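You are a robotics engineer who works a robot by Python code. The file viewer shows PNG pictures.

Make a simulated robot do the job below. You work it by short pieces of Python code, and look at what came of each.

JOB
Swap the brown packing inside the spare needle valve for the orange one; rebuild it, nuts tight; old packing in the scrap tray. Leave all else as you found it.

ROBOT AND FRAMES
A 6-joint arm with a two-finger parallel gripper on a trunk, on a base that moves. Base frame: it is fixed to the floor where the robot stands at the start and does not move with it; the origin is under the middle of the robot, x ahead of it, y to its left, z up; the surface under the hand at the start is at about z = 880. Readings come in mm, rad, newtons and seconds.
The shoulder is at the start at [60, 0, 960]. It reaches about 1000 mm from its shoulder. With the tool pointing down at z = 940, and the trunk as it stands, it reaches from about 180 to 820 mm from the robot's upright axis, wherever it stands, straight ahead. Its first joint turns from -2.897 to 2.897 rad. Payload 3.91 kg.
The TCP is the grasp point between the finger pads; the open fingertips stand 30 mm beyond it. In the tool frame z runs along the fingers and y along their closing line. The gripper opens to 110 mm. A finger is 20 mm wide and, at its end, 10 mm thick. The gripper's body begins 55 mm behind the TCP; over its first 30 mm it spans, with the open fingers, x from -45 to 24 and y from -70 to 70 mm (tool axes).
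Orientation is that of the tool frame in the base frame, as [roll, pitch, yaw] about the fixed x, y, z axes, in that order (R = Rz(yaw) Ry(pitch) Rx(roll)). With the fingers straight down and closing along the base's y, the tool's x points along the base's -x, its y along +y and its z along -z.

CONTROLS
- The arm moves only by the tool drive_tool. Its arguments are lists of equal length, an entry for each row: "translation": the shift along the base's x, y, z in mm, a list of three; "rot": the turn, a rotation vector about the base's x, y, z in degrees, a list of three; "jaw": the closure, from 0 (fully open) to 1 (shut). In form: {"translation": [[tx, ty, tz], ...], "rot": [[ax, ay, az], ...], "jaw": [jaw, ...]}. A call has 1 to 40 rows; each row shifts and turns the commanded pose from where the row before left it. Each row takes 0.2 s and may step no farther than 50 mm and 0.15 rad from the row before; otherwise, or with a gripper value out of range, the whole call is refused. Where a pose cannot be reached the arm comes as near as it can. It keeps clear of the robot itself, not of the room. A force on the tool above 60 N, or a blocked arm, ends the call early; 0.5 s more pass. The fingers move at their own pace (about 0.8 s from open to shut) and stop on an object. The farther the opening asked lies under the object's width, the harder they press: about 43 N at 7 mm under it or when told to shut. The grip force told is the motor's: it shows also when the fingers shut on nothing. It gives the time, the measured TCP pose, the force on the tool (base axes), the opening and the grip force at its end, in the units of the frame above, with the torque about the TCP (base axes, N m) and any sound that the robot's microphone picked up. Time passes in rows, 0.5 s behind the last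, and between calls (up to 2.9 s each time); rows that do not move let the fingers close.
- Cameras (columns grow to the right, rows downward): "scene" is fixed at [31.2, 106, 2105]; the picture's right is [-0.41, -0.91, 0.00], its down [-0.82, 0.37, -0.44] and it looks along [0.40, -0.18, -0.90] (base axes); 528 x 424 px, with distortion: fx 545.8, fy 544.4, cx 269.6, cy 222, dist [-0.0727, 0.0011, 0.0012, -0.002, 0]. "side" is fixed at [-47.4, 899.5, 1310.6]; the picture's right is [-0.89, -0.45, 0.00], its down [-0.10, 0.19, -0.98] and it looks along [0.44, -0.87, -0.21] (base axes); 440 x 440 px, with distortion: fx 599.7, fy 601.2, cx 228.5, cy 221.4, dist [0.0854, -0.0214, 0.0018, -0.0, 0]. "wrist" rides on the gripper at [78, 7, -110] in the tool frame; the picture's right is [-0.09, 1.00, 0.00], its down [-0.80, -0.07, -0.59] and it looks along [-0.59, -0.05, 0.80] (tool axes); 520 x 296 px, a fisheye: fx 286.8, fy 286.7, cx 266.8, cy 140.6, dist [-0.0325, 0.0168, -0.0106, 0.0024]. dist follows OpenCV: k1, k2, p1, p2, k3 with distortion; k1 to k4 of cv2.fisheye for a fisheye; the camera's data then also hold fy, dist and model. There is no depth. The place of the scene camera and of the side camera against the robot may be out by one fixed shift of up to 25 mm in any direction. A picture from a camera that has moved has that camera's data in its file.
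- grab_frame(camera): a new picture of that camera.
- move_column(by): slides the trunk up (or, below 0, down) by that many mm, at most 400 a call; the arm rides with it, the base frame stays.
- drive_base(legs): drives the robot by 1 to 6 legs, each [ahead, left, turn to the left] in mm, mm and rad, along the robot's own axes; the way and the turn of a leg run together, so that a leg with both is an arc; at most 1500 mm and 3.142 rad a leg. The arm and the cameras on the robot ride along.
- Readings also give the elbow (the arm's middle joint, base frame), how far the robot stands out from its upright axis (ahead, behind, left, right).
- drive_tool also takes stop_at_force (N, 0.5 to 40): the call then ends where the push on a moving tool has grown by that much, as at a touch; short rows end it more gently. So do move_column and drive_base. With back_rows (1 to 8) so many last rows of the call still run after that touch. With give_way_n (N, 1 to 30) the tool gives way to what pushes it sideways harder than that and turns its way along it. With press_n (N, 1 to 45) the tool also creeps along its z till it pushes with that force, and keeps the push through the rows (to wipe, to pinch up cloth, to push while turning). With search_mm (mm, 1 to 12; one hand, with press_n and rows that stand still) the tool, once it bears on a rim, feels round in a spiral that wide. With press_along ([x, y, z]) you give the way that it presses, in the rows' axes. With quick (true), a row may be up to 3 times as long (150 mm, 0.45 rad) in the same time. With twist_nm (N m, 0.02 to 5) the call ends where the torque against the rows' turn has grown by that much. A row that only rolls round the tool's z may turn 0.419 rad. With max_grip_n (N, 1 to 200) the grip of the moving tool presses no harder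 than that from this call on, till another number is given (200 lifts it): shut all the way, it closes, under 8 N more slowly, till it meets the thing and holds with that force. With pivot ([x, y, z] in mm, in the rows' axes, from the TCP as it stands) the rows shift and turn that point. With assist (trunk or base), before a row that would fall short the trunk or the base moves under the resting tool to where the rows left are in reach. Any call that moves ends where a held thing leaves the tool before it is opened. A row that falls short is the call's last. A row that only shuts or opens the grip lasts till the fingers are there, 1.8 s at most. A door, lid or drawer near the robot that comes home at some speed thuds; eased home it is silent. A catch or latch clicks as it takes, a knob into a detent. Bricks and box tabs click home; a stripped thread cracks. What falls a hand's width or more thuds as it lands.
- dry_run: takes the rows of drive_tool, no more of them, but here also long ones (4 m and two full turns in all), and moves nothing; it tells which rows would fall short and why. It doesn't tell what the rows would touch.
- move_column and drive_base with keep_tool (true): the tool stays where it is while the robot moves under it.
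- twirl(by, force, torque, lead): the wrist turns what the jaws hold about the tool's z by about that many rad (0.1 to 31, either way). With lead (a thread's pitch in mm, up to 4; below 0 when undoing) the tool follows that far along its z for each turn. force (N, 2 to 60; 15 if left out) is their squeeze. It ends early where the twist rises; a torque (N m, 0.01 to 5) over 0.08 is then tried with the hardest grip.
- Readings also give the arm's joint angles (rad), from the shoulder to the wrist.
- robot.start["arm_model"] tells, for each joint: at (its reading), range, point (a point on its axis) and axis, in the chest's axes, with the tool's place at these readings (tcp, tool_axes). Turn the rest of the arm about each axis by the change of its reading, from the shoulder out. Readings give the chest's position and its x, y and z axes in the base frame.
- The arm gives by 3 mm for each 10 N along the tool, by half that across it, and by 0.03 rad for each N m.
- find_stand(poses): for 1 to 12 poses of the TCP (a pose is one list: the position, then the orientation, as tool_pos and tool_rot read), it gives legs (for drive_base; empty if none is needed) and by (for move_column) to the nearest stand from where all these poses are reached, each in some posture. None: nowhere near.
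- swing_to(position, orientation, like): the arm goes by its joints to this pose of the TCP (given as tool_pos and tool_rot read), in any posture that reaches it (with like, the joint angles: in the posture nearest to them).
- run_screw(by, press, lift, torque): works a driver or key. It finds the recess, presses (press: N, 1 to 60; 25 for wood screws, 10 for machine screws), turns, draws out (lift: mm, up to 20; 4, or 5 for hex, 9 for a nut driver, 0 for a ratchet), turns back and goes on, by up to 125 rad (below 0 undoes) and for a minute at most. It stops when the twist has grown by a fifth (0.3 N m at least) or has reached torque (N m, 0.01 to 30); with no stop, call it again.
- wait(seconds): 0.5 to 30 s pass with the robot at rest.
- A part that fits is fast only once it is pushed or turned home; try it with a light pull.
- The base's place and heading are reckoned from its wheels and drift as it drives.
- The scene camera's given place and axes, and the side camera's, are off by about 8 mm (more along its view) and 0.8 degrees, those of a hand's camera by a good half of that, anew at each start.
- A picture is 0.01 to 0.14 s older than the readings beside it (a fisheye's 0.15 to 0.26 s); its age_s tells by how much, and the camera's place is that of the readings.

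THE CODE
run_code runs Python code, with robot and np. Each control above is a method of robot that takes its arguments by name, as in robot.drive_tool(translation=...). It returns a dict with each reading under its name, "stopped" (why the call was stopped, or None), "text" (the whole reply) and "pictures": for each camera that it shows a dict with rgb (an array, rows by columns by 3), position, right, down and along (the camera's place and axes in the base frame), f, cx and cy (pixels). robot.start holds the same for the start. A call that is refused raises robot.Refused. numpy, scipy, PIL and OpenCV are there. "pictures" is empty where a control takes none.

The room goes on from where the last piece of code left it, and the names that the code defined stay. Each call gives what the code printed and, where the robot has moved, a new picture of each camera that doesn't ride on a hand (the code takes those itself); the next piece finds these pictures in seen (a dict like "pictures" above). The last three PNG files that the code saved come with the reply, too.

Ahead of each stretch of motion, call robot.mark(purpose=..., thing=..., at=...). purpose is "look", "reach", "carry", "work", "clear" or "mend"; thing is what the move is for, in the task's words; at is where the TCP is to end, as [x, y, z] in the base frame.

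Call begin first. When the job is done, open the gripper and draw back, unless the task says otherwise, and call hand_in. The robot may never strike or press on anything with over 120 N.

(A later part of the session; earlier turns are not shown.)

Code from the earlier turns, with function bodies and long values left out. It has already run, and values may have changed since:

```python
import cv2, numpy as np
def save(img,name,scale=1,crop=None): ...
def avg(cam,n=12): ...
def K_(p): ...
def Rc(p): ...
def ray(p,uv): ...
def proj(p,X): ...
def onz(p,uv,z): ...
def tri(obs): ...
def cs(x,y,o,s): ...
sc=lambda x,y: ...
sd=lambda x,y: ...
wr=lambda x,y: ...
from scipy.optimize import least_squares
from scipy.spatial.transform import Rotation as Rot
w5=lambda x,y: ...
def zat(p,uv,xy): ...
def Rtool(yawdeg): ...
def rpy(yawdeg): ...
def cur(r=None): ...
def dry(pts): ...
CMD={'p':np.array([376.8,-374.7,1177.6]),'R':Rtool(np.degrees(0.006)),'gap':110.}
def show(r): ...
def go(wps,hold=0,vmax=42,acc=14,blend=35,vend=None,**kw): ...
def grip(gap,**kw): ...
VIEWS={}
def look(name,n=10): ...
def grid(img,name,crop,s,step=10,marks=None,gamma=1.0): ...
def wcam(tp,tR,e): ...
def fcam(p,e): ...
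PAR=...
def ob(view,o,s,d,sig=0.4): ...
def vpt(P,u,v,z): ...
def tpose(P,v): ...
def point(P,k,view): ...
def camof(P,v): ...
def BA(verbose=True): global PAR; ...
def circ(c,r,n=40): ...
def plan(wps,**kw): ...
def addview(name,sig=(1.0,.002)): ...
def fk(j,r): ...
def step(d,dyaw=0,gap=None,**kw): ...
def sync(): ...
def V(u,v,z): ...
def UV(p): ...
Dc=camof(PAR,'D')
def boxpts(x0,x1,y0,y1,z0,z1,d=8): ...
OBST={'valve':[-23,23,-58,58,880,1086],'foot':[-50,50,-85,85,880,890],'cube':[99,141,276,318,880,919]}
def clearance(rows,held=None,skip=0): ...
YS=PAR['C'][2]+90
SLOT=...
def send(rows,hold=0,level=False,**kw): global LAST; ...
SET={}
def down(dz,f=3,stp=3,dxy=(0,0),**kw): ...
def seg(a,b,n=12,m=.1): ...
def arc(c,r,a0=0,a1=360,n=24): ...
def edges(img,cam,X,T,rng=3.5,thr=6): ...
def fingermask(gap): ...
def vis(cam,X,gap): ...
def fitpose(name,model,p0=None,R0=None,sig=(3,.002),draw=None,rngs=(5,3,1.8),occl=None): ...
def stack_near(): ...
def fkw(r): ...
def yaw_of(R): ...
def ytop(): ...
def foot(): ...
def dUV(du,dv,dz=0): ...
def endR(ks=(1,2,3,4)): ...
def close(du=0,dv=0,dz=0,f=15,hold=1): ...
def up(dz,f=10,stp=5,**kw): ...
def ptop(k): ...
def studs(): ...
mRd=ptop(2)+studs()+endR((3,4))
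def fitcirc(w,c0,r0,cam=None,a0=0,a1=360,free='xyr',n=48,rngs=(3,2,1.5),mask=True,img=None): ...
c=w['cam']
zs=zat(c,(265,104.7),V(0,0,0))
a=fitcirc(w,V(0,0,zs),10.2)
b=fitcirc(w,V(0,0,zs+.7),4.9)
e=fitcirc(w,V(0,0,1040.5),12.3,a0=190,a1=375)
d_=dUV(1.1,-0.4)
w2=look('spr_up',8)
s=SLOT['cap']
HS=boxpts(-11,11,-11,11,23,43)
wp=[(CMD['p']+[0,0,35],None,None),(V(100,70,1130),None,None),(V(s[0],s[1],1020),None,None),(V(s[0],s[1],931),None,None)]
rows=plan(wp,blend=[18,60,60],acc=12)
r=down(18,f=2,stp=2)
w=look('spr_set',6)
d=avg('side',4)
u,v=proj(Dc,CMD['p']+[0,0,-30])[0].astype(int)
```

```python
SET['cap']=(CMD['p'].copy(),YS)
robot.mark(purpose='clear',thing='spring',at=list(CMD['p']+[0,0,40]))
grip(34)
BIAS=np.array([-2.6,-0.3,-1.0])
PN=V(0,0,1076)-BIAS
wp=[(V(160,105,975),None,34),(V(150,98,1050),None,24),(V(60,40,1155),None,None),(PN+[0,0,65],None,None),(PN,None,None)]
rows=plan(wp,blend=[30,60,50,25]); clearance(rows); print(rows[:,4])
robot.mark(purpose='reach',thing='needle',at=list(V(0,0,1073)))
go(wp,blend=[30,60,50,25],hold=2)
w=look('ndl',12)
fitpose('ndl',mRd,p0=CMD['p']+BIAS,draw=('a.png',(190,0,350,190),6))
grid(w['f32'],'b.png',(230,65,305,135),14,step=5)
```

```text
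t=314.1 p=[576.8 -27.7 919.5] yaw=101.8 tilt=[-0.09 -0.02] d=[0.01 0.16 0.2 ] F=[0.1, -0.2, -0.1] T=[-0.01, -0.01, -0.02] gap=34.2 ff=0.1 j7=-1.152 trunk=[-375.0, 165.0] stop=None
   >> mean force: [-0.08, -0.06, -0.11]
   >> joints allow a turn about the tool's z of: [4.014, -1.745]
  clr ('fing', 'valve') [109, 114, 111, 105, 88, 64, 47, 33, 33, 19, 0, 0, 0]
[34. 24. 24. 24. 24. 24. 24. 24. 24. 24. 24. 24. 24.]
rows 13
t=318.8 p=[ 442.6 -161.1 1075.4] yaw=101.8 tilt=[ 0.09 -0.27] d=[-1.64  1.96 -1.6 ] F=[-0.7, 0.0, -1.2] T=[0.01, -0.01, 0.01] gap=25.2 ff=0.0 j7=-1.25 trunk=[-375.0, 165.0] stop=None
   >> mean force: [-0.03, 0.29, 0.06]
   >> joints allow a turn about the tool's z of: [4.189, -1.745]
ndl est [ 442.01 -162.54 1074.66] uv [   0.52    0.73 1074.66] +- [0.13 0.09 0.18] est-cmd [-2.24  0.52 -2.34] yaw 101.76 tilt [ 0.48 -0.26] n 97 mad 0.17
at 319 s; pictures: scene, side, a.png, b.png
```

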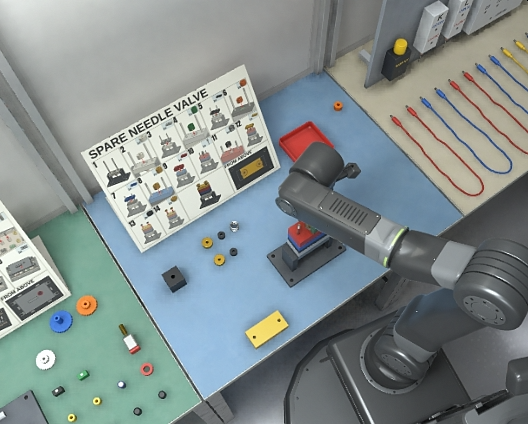

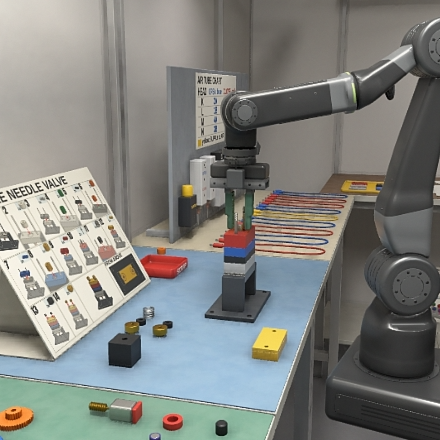

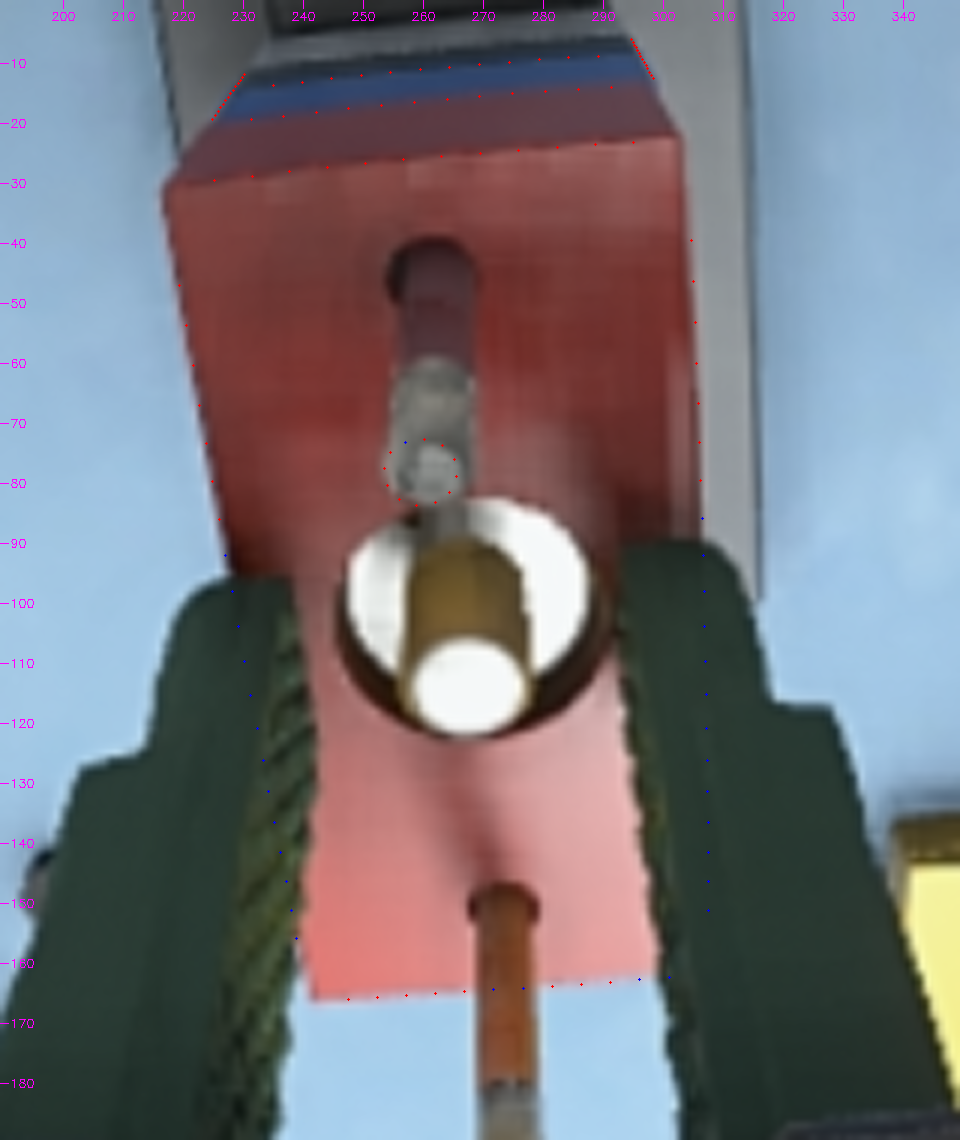

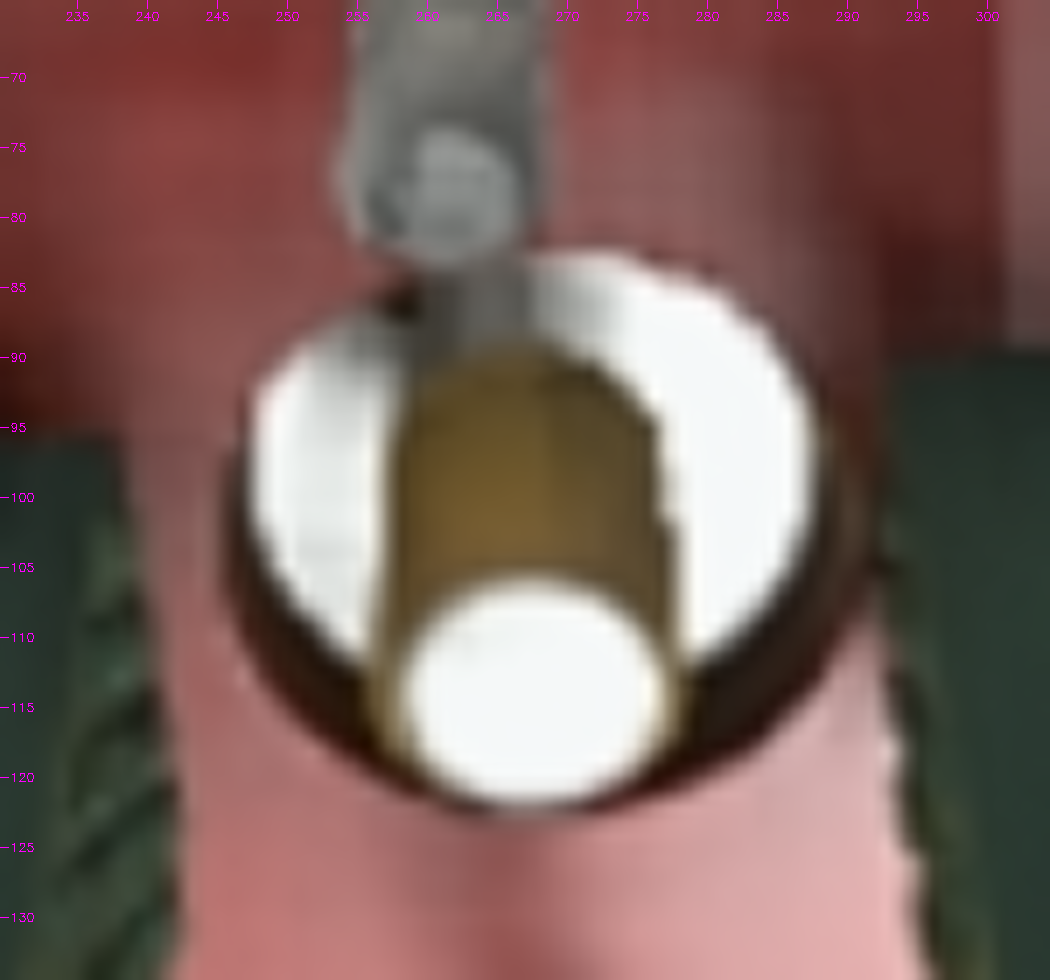

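```python
ztip=zat(camof(PAR,'W0'),cs(527,400,(270,20),7),V(0,0,0)); print('tip z',ztip)
down(2.2,f=6,stp=2.2,dxy=dUV(-0.3,-0.4)[:2])
r=close(f=35,hold=2)
w=look('ndl_g',8); fitpose('ndl_g',mRd,p0=V(0,0,1072.5))
robot.mark(purpose='carry',thing='needle',at=[498,152,1020])
if 9<r['finger_gap']<14: r=up(max(1055-ztip,110),f=15,stp=5,hold=1)
w2=look('ndl_up',8)
grid(w['f32'],'a.png',(200,10,340,160),5)
grid(w2['f32'],'b.png',(200,0,340,150),6)
DN=avg('side',6)
grid(DN['f32'],'c.png',(210,140,270,245),10,step=5)
```

```text
tip z 896.4516526537291
t=320.1 p=[ 442.2 -162.2 1072.8] yaw=101.8 tilt=[ 0.04 -0.05] d=[-1.83  1.32 -2.  ] F=[0.3, 0.7, -0.8] T=[0.01, 0.02, -0.02] gap=24.9 ff=0.1 j7=-1.253 trunk=[-375.0, 165.0] stop=None
   >> joints allow a turn about the tool's z of: [4.189, -1.745]
t=321.4 p=[ 442.6 -162.5 1072.6] yaw=101.8 tilt=[-0.02 -0.06] d=[-1.43  1.02 -2.2 ] F=[-0.7, -0.2, 0.9] T=[0.01, 0.01, 0.02] gap=11.0 ff=30.1 j7=-1.257 trunk=[-375.0, 165.0] stop=None
   >> mean force: [-0.03, 0.03, 0.19]
   >> joints allow a turn about the tool's z of: [4.189, -1.745]
ndl_g est [ 441.6  -164.   1072.21] uv [  -0.17   -0.61 1072.21] +- [0.1  0.11 0.23] est-cmd [-2.43 -0.48 -2.59] yaw 101.80 tilt [ 0.55 -0.06] n 94 mad 0.18
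t=328.2 p=[ 443.1 -161.5 1234.4] yaw=101.8 tilt=[-0.02 -0.06] d=[-0.93  2.02  1.05] F=[-0.6, 0.0, 0.0] T=[-0.04, 0.02, 0.01] gap=11.0 ff=30.3 j7=-1.257 trunk=[-375.0, 165.0] stop=None
   >> joints allow a turn about the tool's z of: [4.189, -1.745]
at 328 s; pictures: scene, side, a.png, b.png, c.png
```

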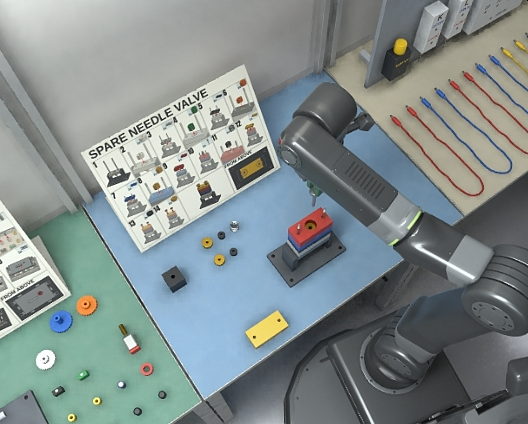

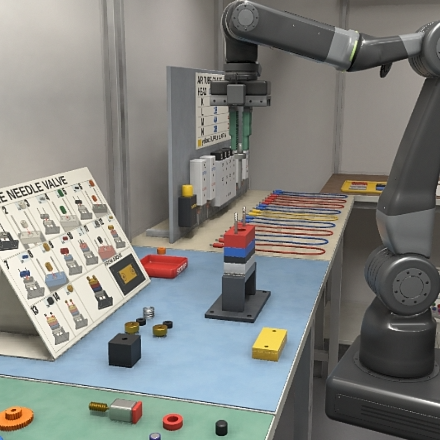

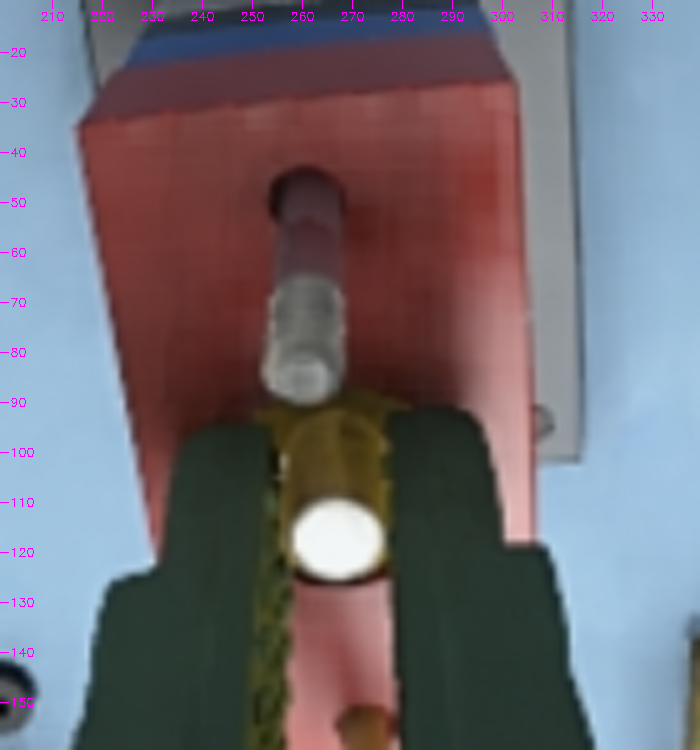

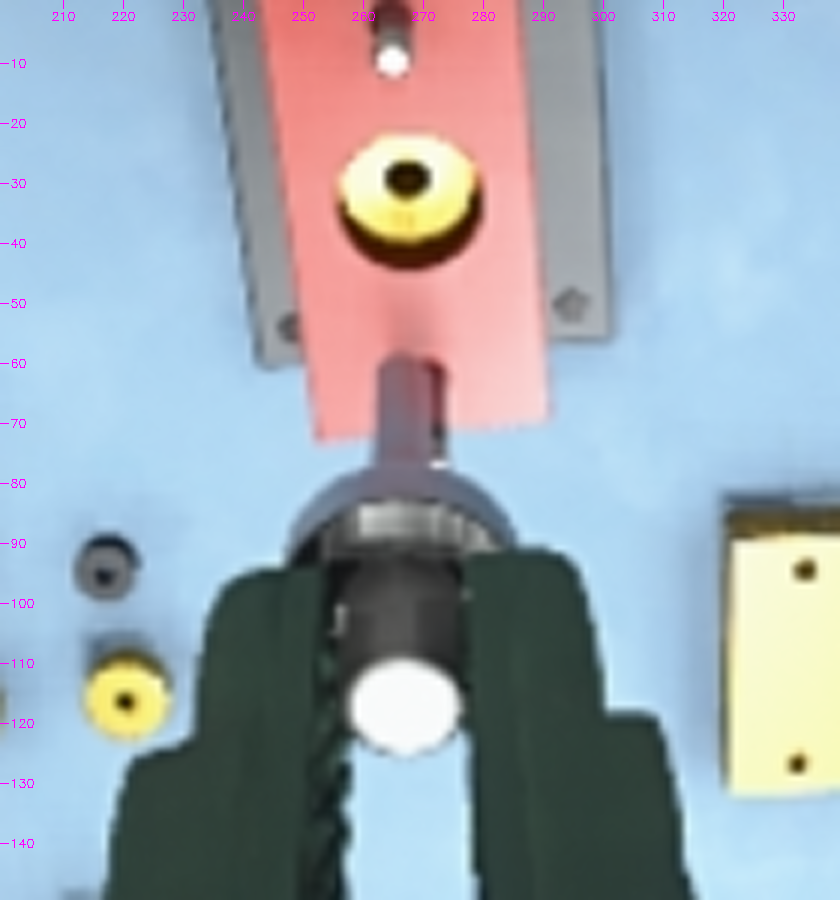

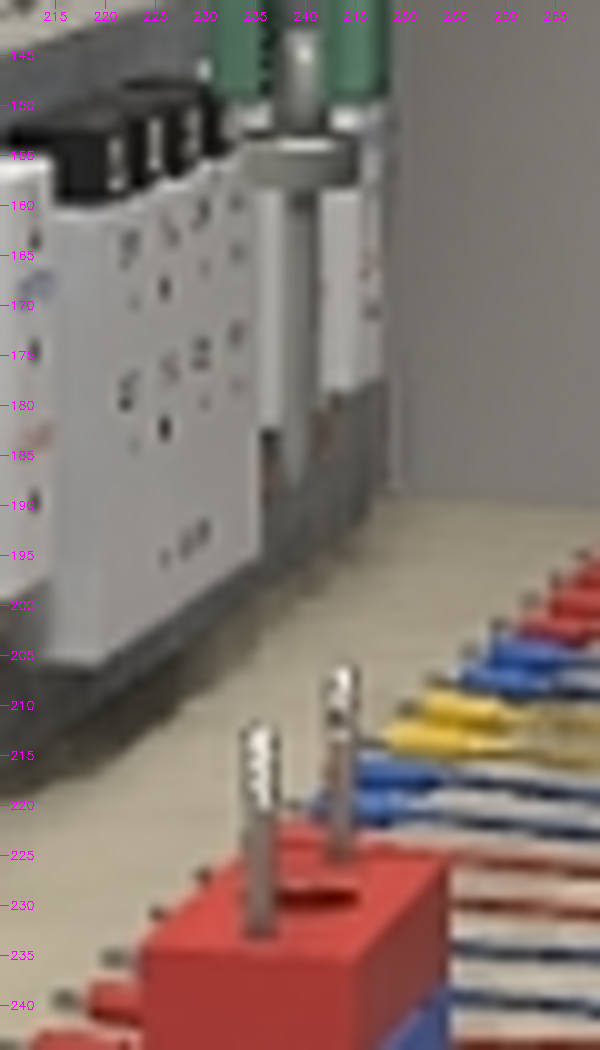

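```python
w=VIEWS['ndl_up']
fitpose('ndl_up',ptop(2)+studs()+[arc(V(0,0,1040.5),12.5,20,160,12)],p0=V(0,0,1231))
tp,tR=w['est']
for nm,y in (('head top',142.5),('flange top',153.3),('flange bot',158.3),('taper',183),('tip',189.5),('fingertip',149.6)): print(nm,zat(Dc,(239.5,y),V(0,0,0)),zat(Dc,(239.5,y),V(0,0,0))-tp[2])
ct=wcam(np.zeros(3),Rot.identity(),PAR['ew'])
print(proj(ct,[[0,0,21],[0,0,100],[0,0,110],[0,0,116],[3.5,0,100],[3.5,0,105]]))
print('bush top',zat(w['cam'],(267.3,29.3),V(0,0,0)))
grid(DN['f32'],'c.png',(228,165,252,200),24,step=5,gamma=.8)
PC=PAR['cube']+[2.2,0.3,0]; PC[2]=1046
HN=boxpts(-4,4,-4,4,30,118)
wp=[(V(50,130,1225),None,None),(PC+[0,0,70],None,None),(PC,None,None)]
rows=plan(wp,blend=[70,40],acc=10); clearance(rows,held=HN)
robot.mark(purpose='carry',thing='needle',at=[*PC[:2],1000])
go(wp,blend=[70,40],acc=10,hold=2)
w=look('cube_h',10)
c=wcam(CMD['p'],CMD['R'],PAR['ew'])
grid(w['f32'],'a.png',(220,10,320,130),8,step=5,gamma=.7)
d=avg('side',6); u,v=proj(Dc,PAR['cube'])[0].astype(int); DCH=d
grid(d['f32'],'b.png',(u-25,v-65,u+25,v+15),12,step=5,gamma=.8)
```

```text
ndl_up est [ 443.26 -163.08 1234.05] uv [   1.64   -0.06 1234.05] +- [0.38 0.89 1.17] est-cmd [-0.77  0.43  0.7 ] yaw 101.80 tilt [-0.04 -0.62] n 76 mad 0.18
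head top 1214.1118327285665 -19.937496412015662
flange top 1193.2026582124563 -40.84667092812583
flange bot 1183.4611622933212 -50.588166847260936
taper 1134.772866597675 -99.27646254290721
tip 1121.8050261917772 -112.24430294880494
fingertip 1200.386407095385 -33.66292204519709
[[266.8  117.11]
 [266.74  62.61]
 [266.74  58.19]
 [266.73  55.71]
 [266.32  58.34]
 [266.32  56.17]]
bush top 1019.533177849175
  clr ('fing', 'valve') [28, 27, 26, 30, 61, 97, 134, 166, 195, 226, 238, 239, 239, 239]
  clr ('fing', 'cube') [342, 328, 306, 277, 244, 209, 173, 139, 109, 83, 53, 28, 13, 9]
rows 14
t=332.1 p=[ 498.3  152.9 1045.4] yaw=101.8 tilt=[-0.02 -0.06] d=[-1.91  0.89 -0.6 ] F=[0.2, 0.1, 0.3] T=[-0.04, 0.0, 0.05] gap=11.0 ff=30.3 j7=-0.805 trunk=[-375.0, 165.0] stop=None
   >> mean force: [-0.08, 0.08, -0.8]
   >> joints allow a turn about the tool's z of: [3.665, -2.094]
at 332 s; pictures: scene, side, c.png, a.png, b.png
```

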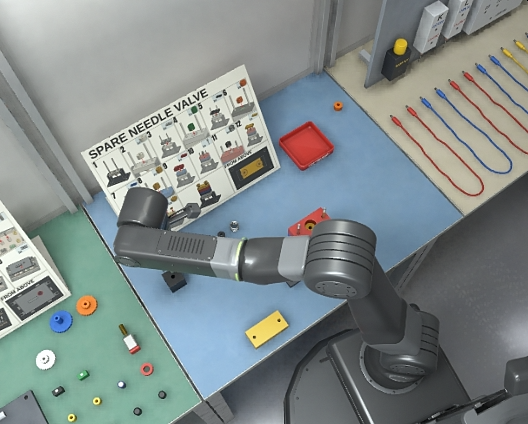

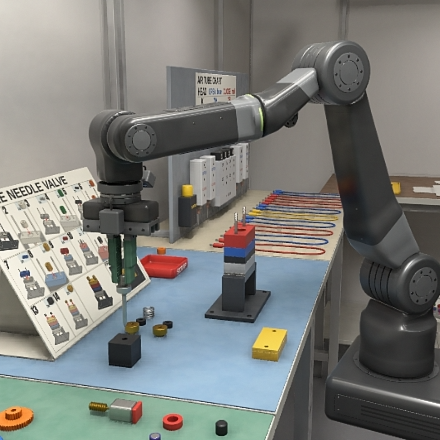

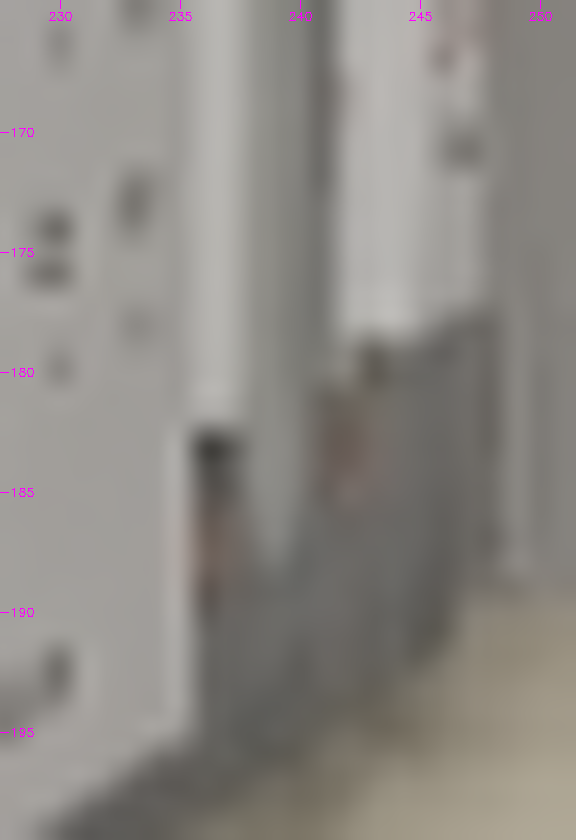

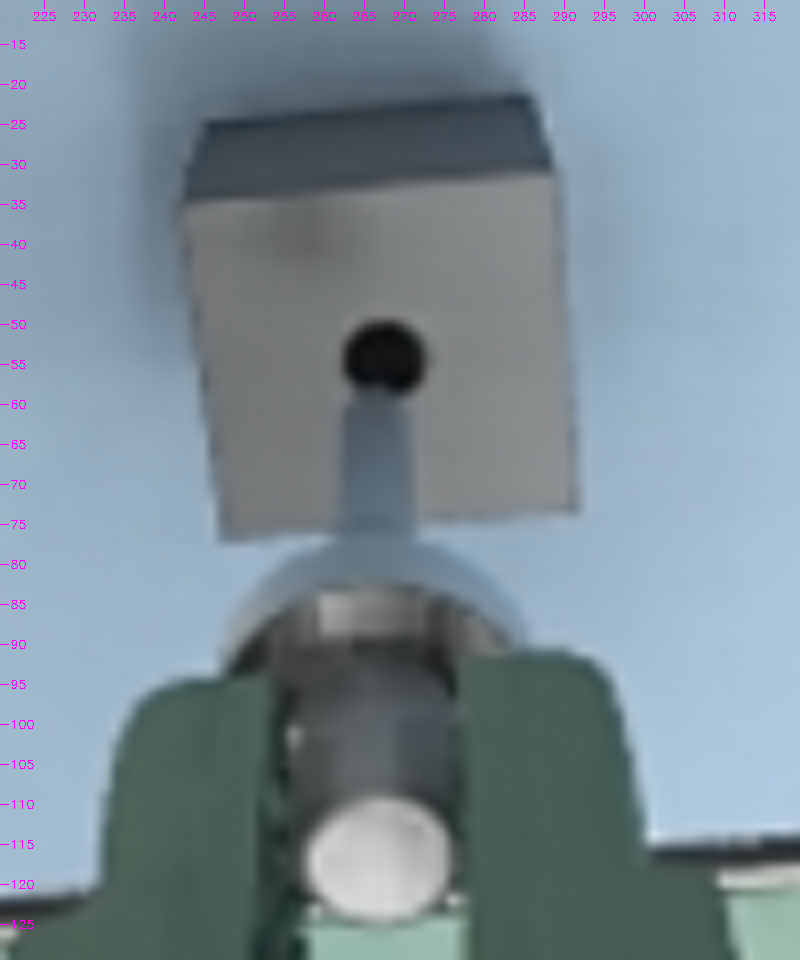

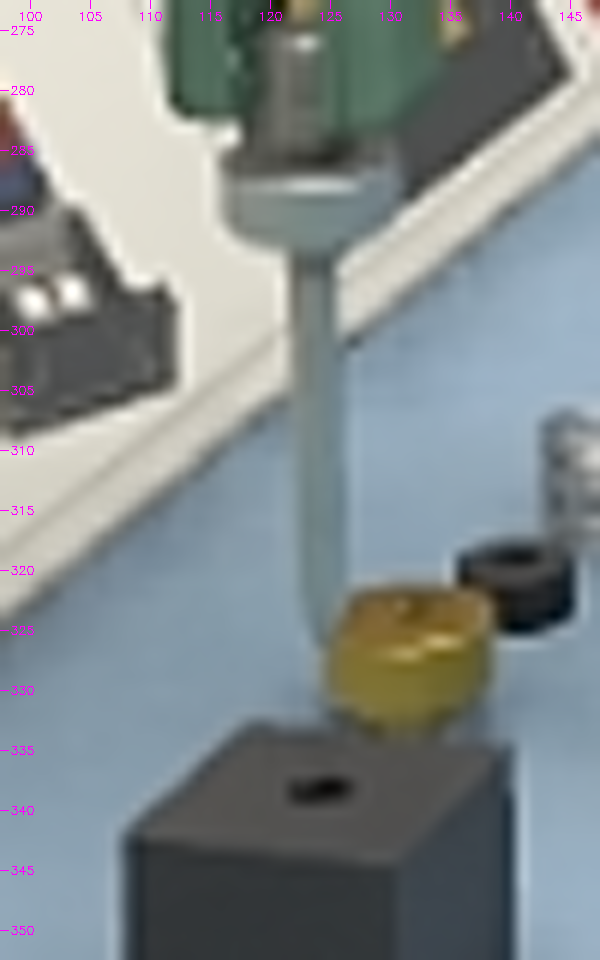

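```python
r=down(30,f=3,stp=5,dxy=dUV(-0.4,2.0)[:2],hold=1)
w=look('cube_h2',10)
grid(w['f32'],'a.png',(220,10,320,130),8,step=5,gamma=.7)
d=avg('side',6)
grid(d['f32'],'b.png',(u-25,v-65,u+25,v+15),12,step=5,gamma=.8)
```

```text
t=333.9 p=[ 497.8  154.  1018.5] yaw=101.9 tilt=[-0.05  0.05] d=[-1.61  0.11  2.5 ] F=[-0.3, 0.9, -1.5] T=[0.11, -0.03, -0.03] gap=11.0 ff=30.6 j7=-0.803 trunk=[-375.0, 165.0] stop=None
   >> joints allow a turn about the tool's z of: [3.665, -2.094]
at 334 s; pictures: scene, side, a.png, b.png
```

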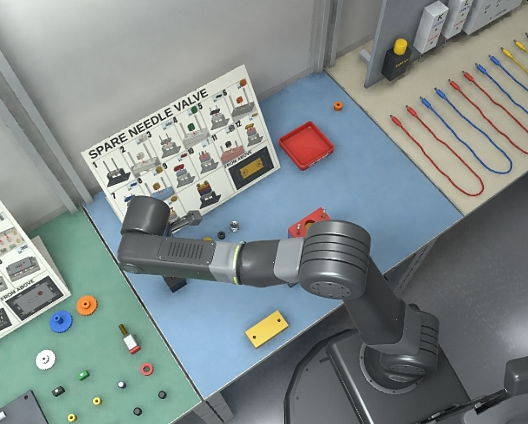

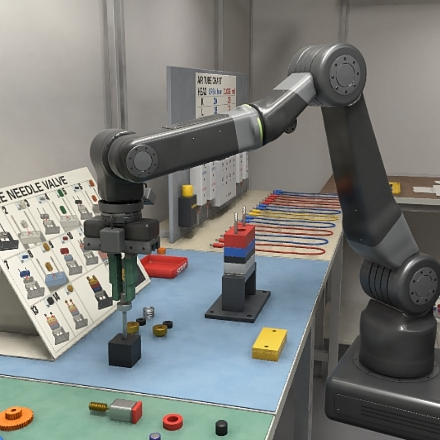

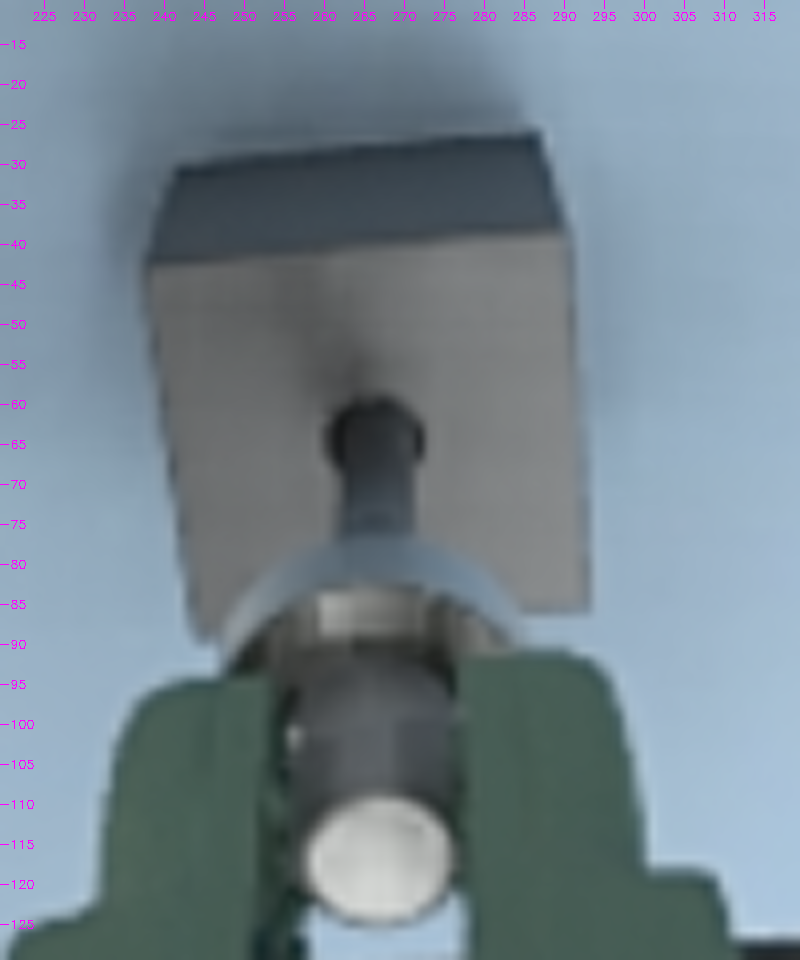

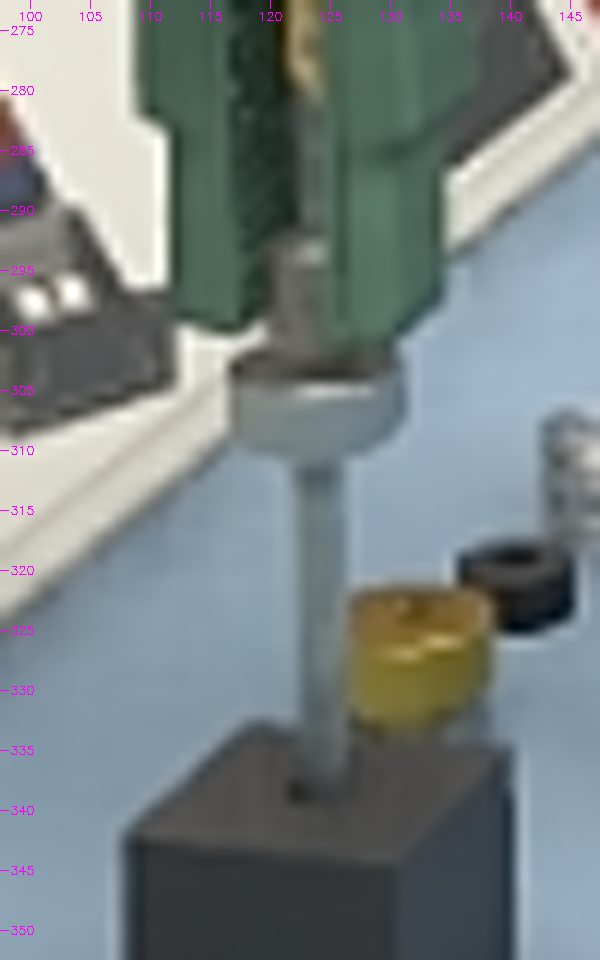

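```python
r=down(36,f=3,stp=4,dxy=dUV(0.3,0.7)[:2])
w=look('cube_set',10)
grid(w['f32'],'a.png',(220,10,320,130),7,step=5,gamma=.7)
d=avg('side',6)
grid(d['f32'],'b.png',(u-25,v-55,u+25,v+35),11,step=5,gamma=.8)
```

```text
t=336.1 p=[499.2 154.9 989.8] yaw=101.8 tilt=[ 0.   -0.18] d=[-0.36  0.26  9.8 ] F=[0.8, 1.0, -0.7] T=[0.03, 0.02, 0.04] gap=11.0 ff=30.3 j7=-0.801 trunk=[-375.0, 165.0] stop=stopped in row 8: the force on the tool changed by as much as was asked; the commanded pose now lies on the row's line, as far along as the tool got
   >> joints allow a turn about the tool's z of: [3.665, -2.094]
   >> stopped in row 8: the force on the tool changed by as much as was asked; the commanded pose now lies on the row's line, as far along as the tool got
at 336 s; pictures: scene, side, a.png, b.png
```

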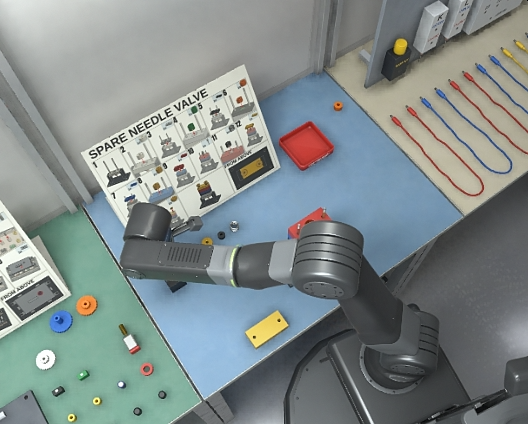

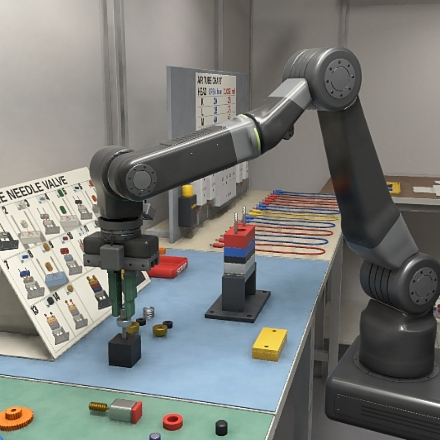

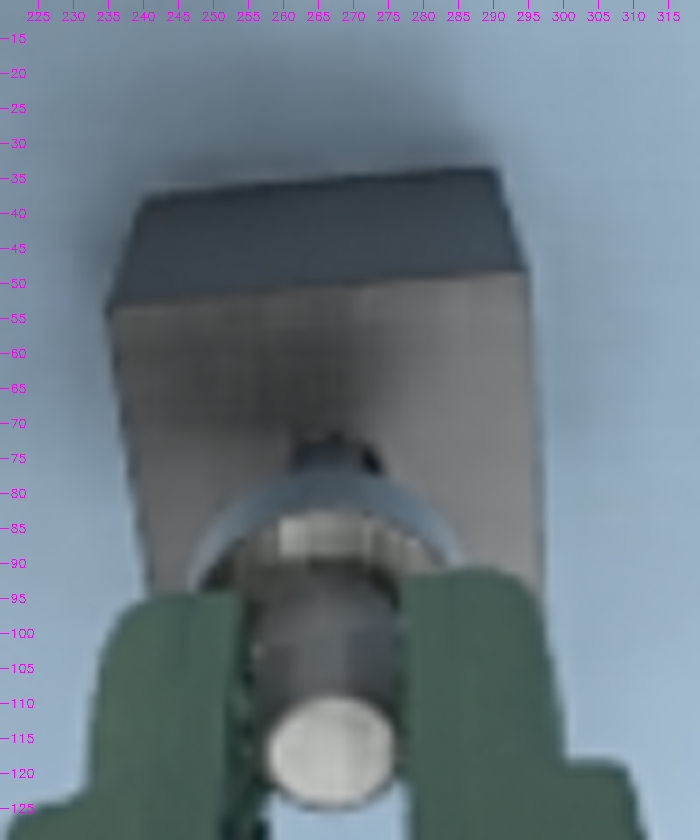

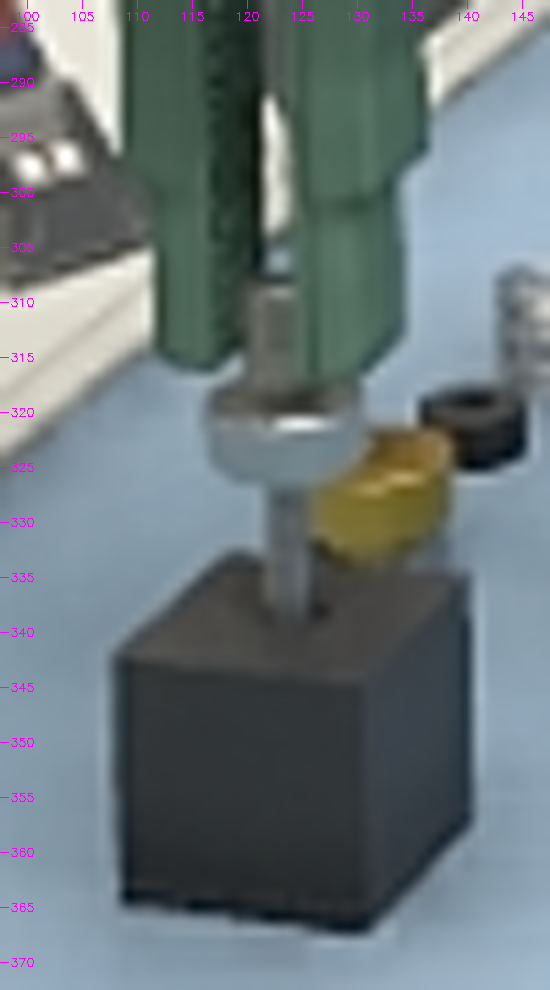

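```python
SET['needle']=(CMD['p'].copy(),YS)
robot.mark(purpose='clear',thing='needle',at=list(CMD['p']+[0,0,40]))
grip(36,hold=1)
w=look('cube_rel',6)
grid(w['f32'],'b.png',(220,10,320,140),6,step=5,gamma=.7)
OBST['needle']=[100,140,277,317,880,972]
BIAS=np.array([-2.3,0.2,-2.0])
PRd=V(0,0,1050.5)-BIAS
wp=[(CMD['p']+[0,0,45],None,36),(CMD['p']+dUV(-10,-25,90),None,58),(V(30,75,1160),None,None),(PRd+[0,0,90],None,None),(PRd,None,None)]
rows=plan(wp,blend=[20,60,50,25]); clearance(rows); print(rows[:,4])
robot.mark(purpose='reach',thing='red plate',at=list(PRd))
go(wp,blend=[20,60,50,25],hold=2)
w=look('red',10)
fitpose('red',mRd,p0=CMD['p']+BIAS,draw=('a.png',(180,0,360,200),5))
grid(avg('side',4)['f32'],'c.png',(u-25,v-55,u+25,v+35),9,step=5,gamma=.8)
```

```text
t=336.8 p=[499.3 154.6 990. ] yaw=101.8 tilt=[ 0.03 -0.29] d=[-0.26 -0.04  0.2 ] F=[0.9, 0.9, 1.1] T=[0.0, -0.03, -0.02] gap=35.8 ff=0.0 j7=-0.801 trunk=[-375.0, 165.0] stop=None
   >> mean force: [0.06, 0.07, 0.06]
   >> joints allow a turn about the tool's z of: [3.665, -2.094]
  clr ('body', 'valve') [148, 150, 150, 139, 128, 126, 122, 117, 120, 122, 114, 81, 48, 28, 21]
  clr ('fing', 'valve') [240, 237, 225, 196, 161, 126, 91, 61, 41, 37, 29, 3, 3, 3, 3]
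  clr ('fing', 'needle') [0, 21, 53, 79, 104, 132, 165, 199, 234, 266, 294, 295, 284, 279, 278]
[36. 58. 58. 58. 58. 58. 58. 58. 58. 58. 58. 58. 58. 58. 58.]
rows 15
t=340.9 p=[ 441.4 -162.9 1052.4] yaw=101.8 tilt=[ 0.03 -0.29] d=[-2.54  0.66 -0.1 ] F=[0.2, 0.4, 0.3] T=[0.01, -0.02, 0.01] gap=58.0 ff=0.1 j7=-1.253 trunk=[-375.0, 165.0] stop=None
   >> mean force: [-0.21, -0.01, 0.1]
   >> joints allow a turn about the tool's z of: [4.189, -1.745]
red est [ 441.03 -163.79 1051.42] uv [  -0.69   -0.29 1051.42] +- [0.05 0.07 0.2 ] est-cmd [-2.91 -0.23 -1.08] yaw 101.36 tilt [ 0.65 -0.29] n 105 mad 0.17
at 341 s; pictures: scene, side, b.png, a.png, c.png
```

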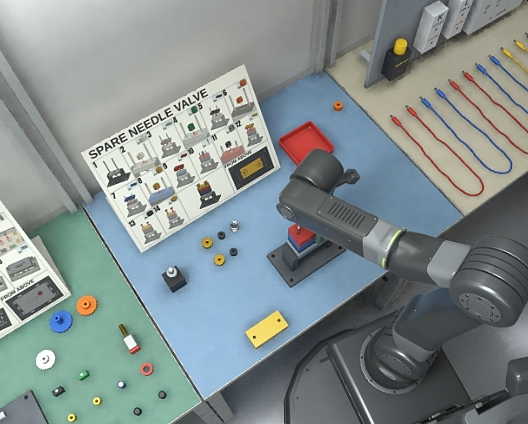

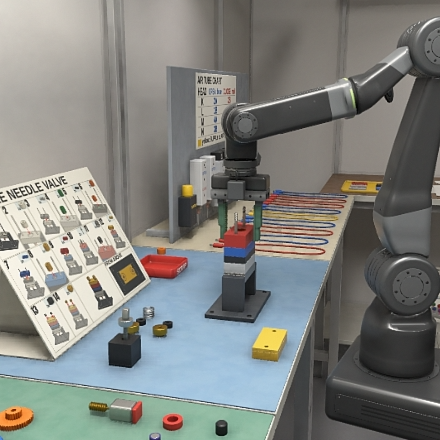

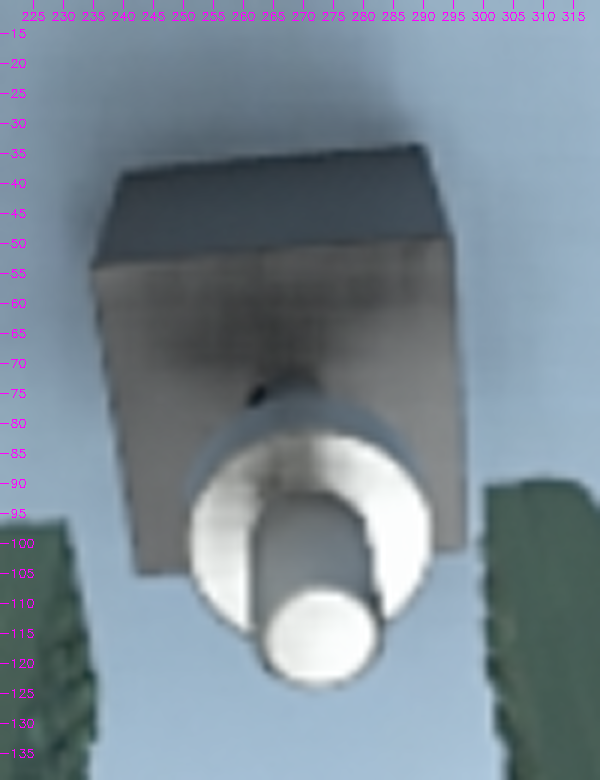

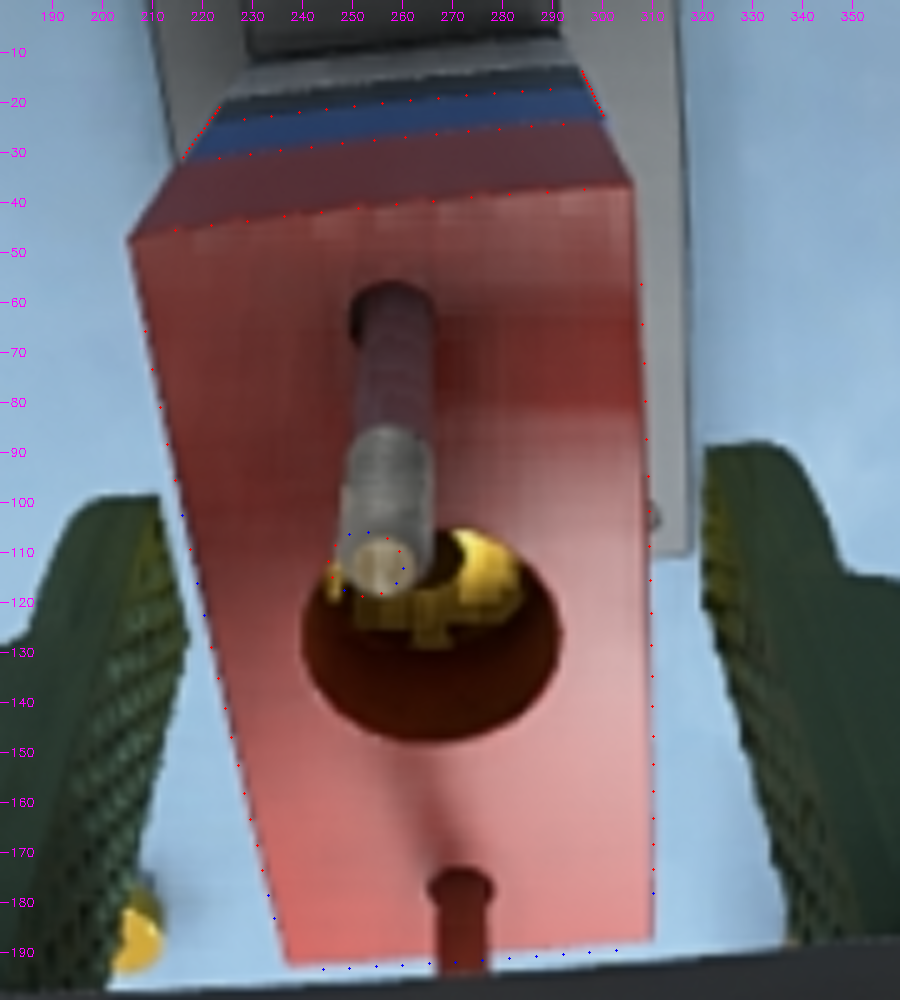

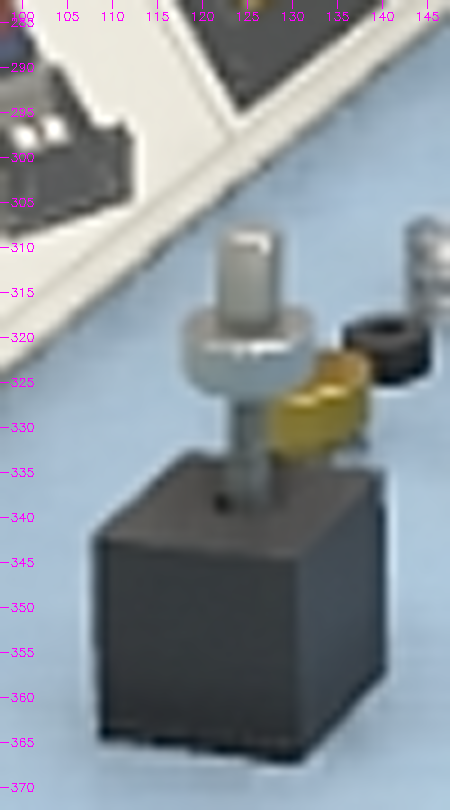

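```python
r=close(0.3,0,0,f=25)
w=look('red_g',6); fitpose('red_g',mRd,p0=V(0,0,1051))
robot.mark(purpose='carry',thing='red plate',at=list(V(*SLOT['red'],915)))
if 41<r['finger_gap']<46: r=up(75,f=12)
w=look('red_up',6)
grid(w['f32'],'a.png',(170,0,370,200),5)
grid(avg('side',4)['f32'],'b.png',(205,170,275,265),11,step=5)
```

```text
t=342.4 p=[ 442.5 -162.5 1052.2] yaw=102.0 tilt=[-0.2  -0.04] d=[-1.74  1.   -0.3 ] F=[-3.2, -0.4, 0.2] T=[-0.02, 0.01, 0.05] gap=43.6 ff=24.8 j7=-1.257 trunk=[-375.0, 165.0] stop=None
   >> mean force: [-2.63, 0.19, 0.1]
   >> joints allow a turn about the tool's z of: [4.189, -1.745]
red_g est [ 441.92 -163.72 1051.67] uv [   0.19   -0.41 1051.67] +- [0.07 0.11 0.35] est-cmd [-2.32 -0.22 -0.83] yaw 102.04 tilt [ 0.14 -0.06] n 88 mad 0.19
t=345.9 p=[ 443.7 -162.9 1126.8] yaw=102.0 tilt=[-0.1   0.04] d=[-0.54  0.6  -0.7 ] F=[-0.4, 0.1, -2.4] T=[-0.04, 0.03, 0.0] gap=43.6 ff=24.8 j7=-1.26 trunk=[-375.0, 165.0] stop=None
   >> joints allow a turn about the tool's z of: [4.189, -1.745]
at 346 s; pictures: scene, side, a.png, b.png
```

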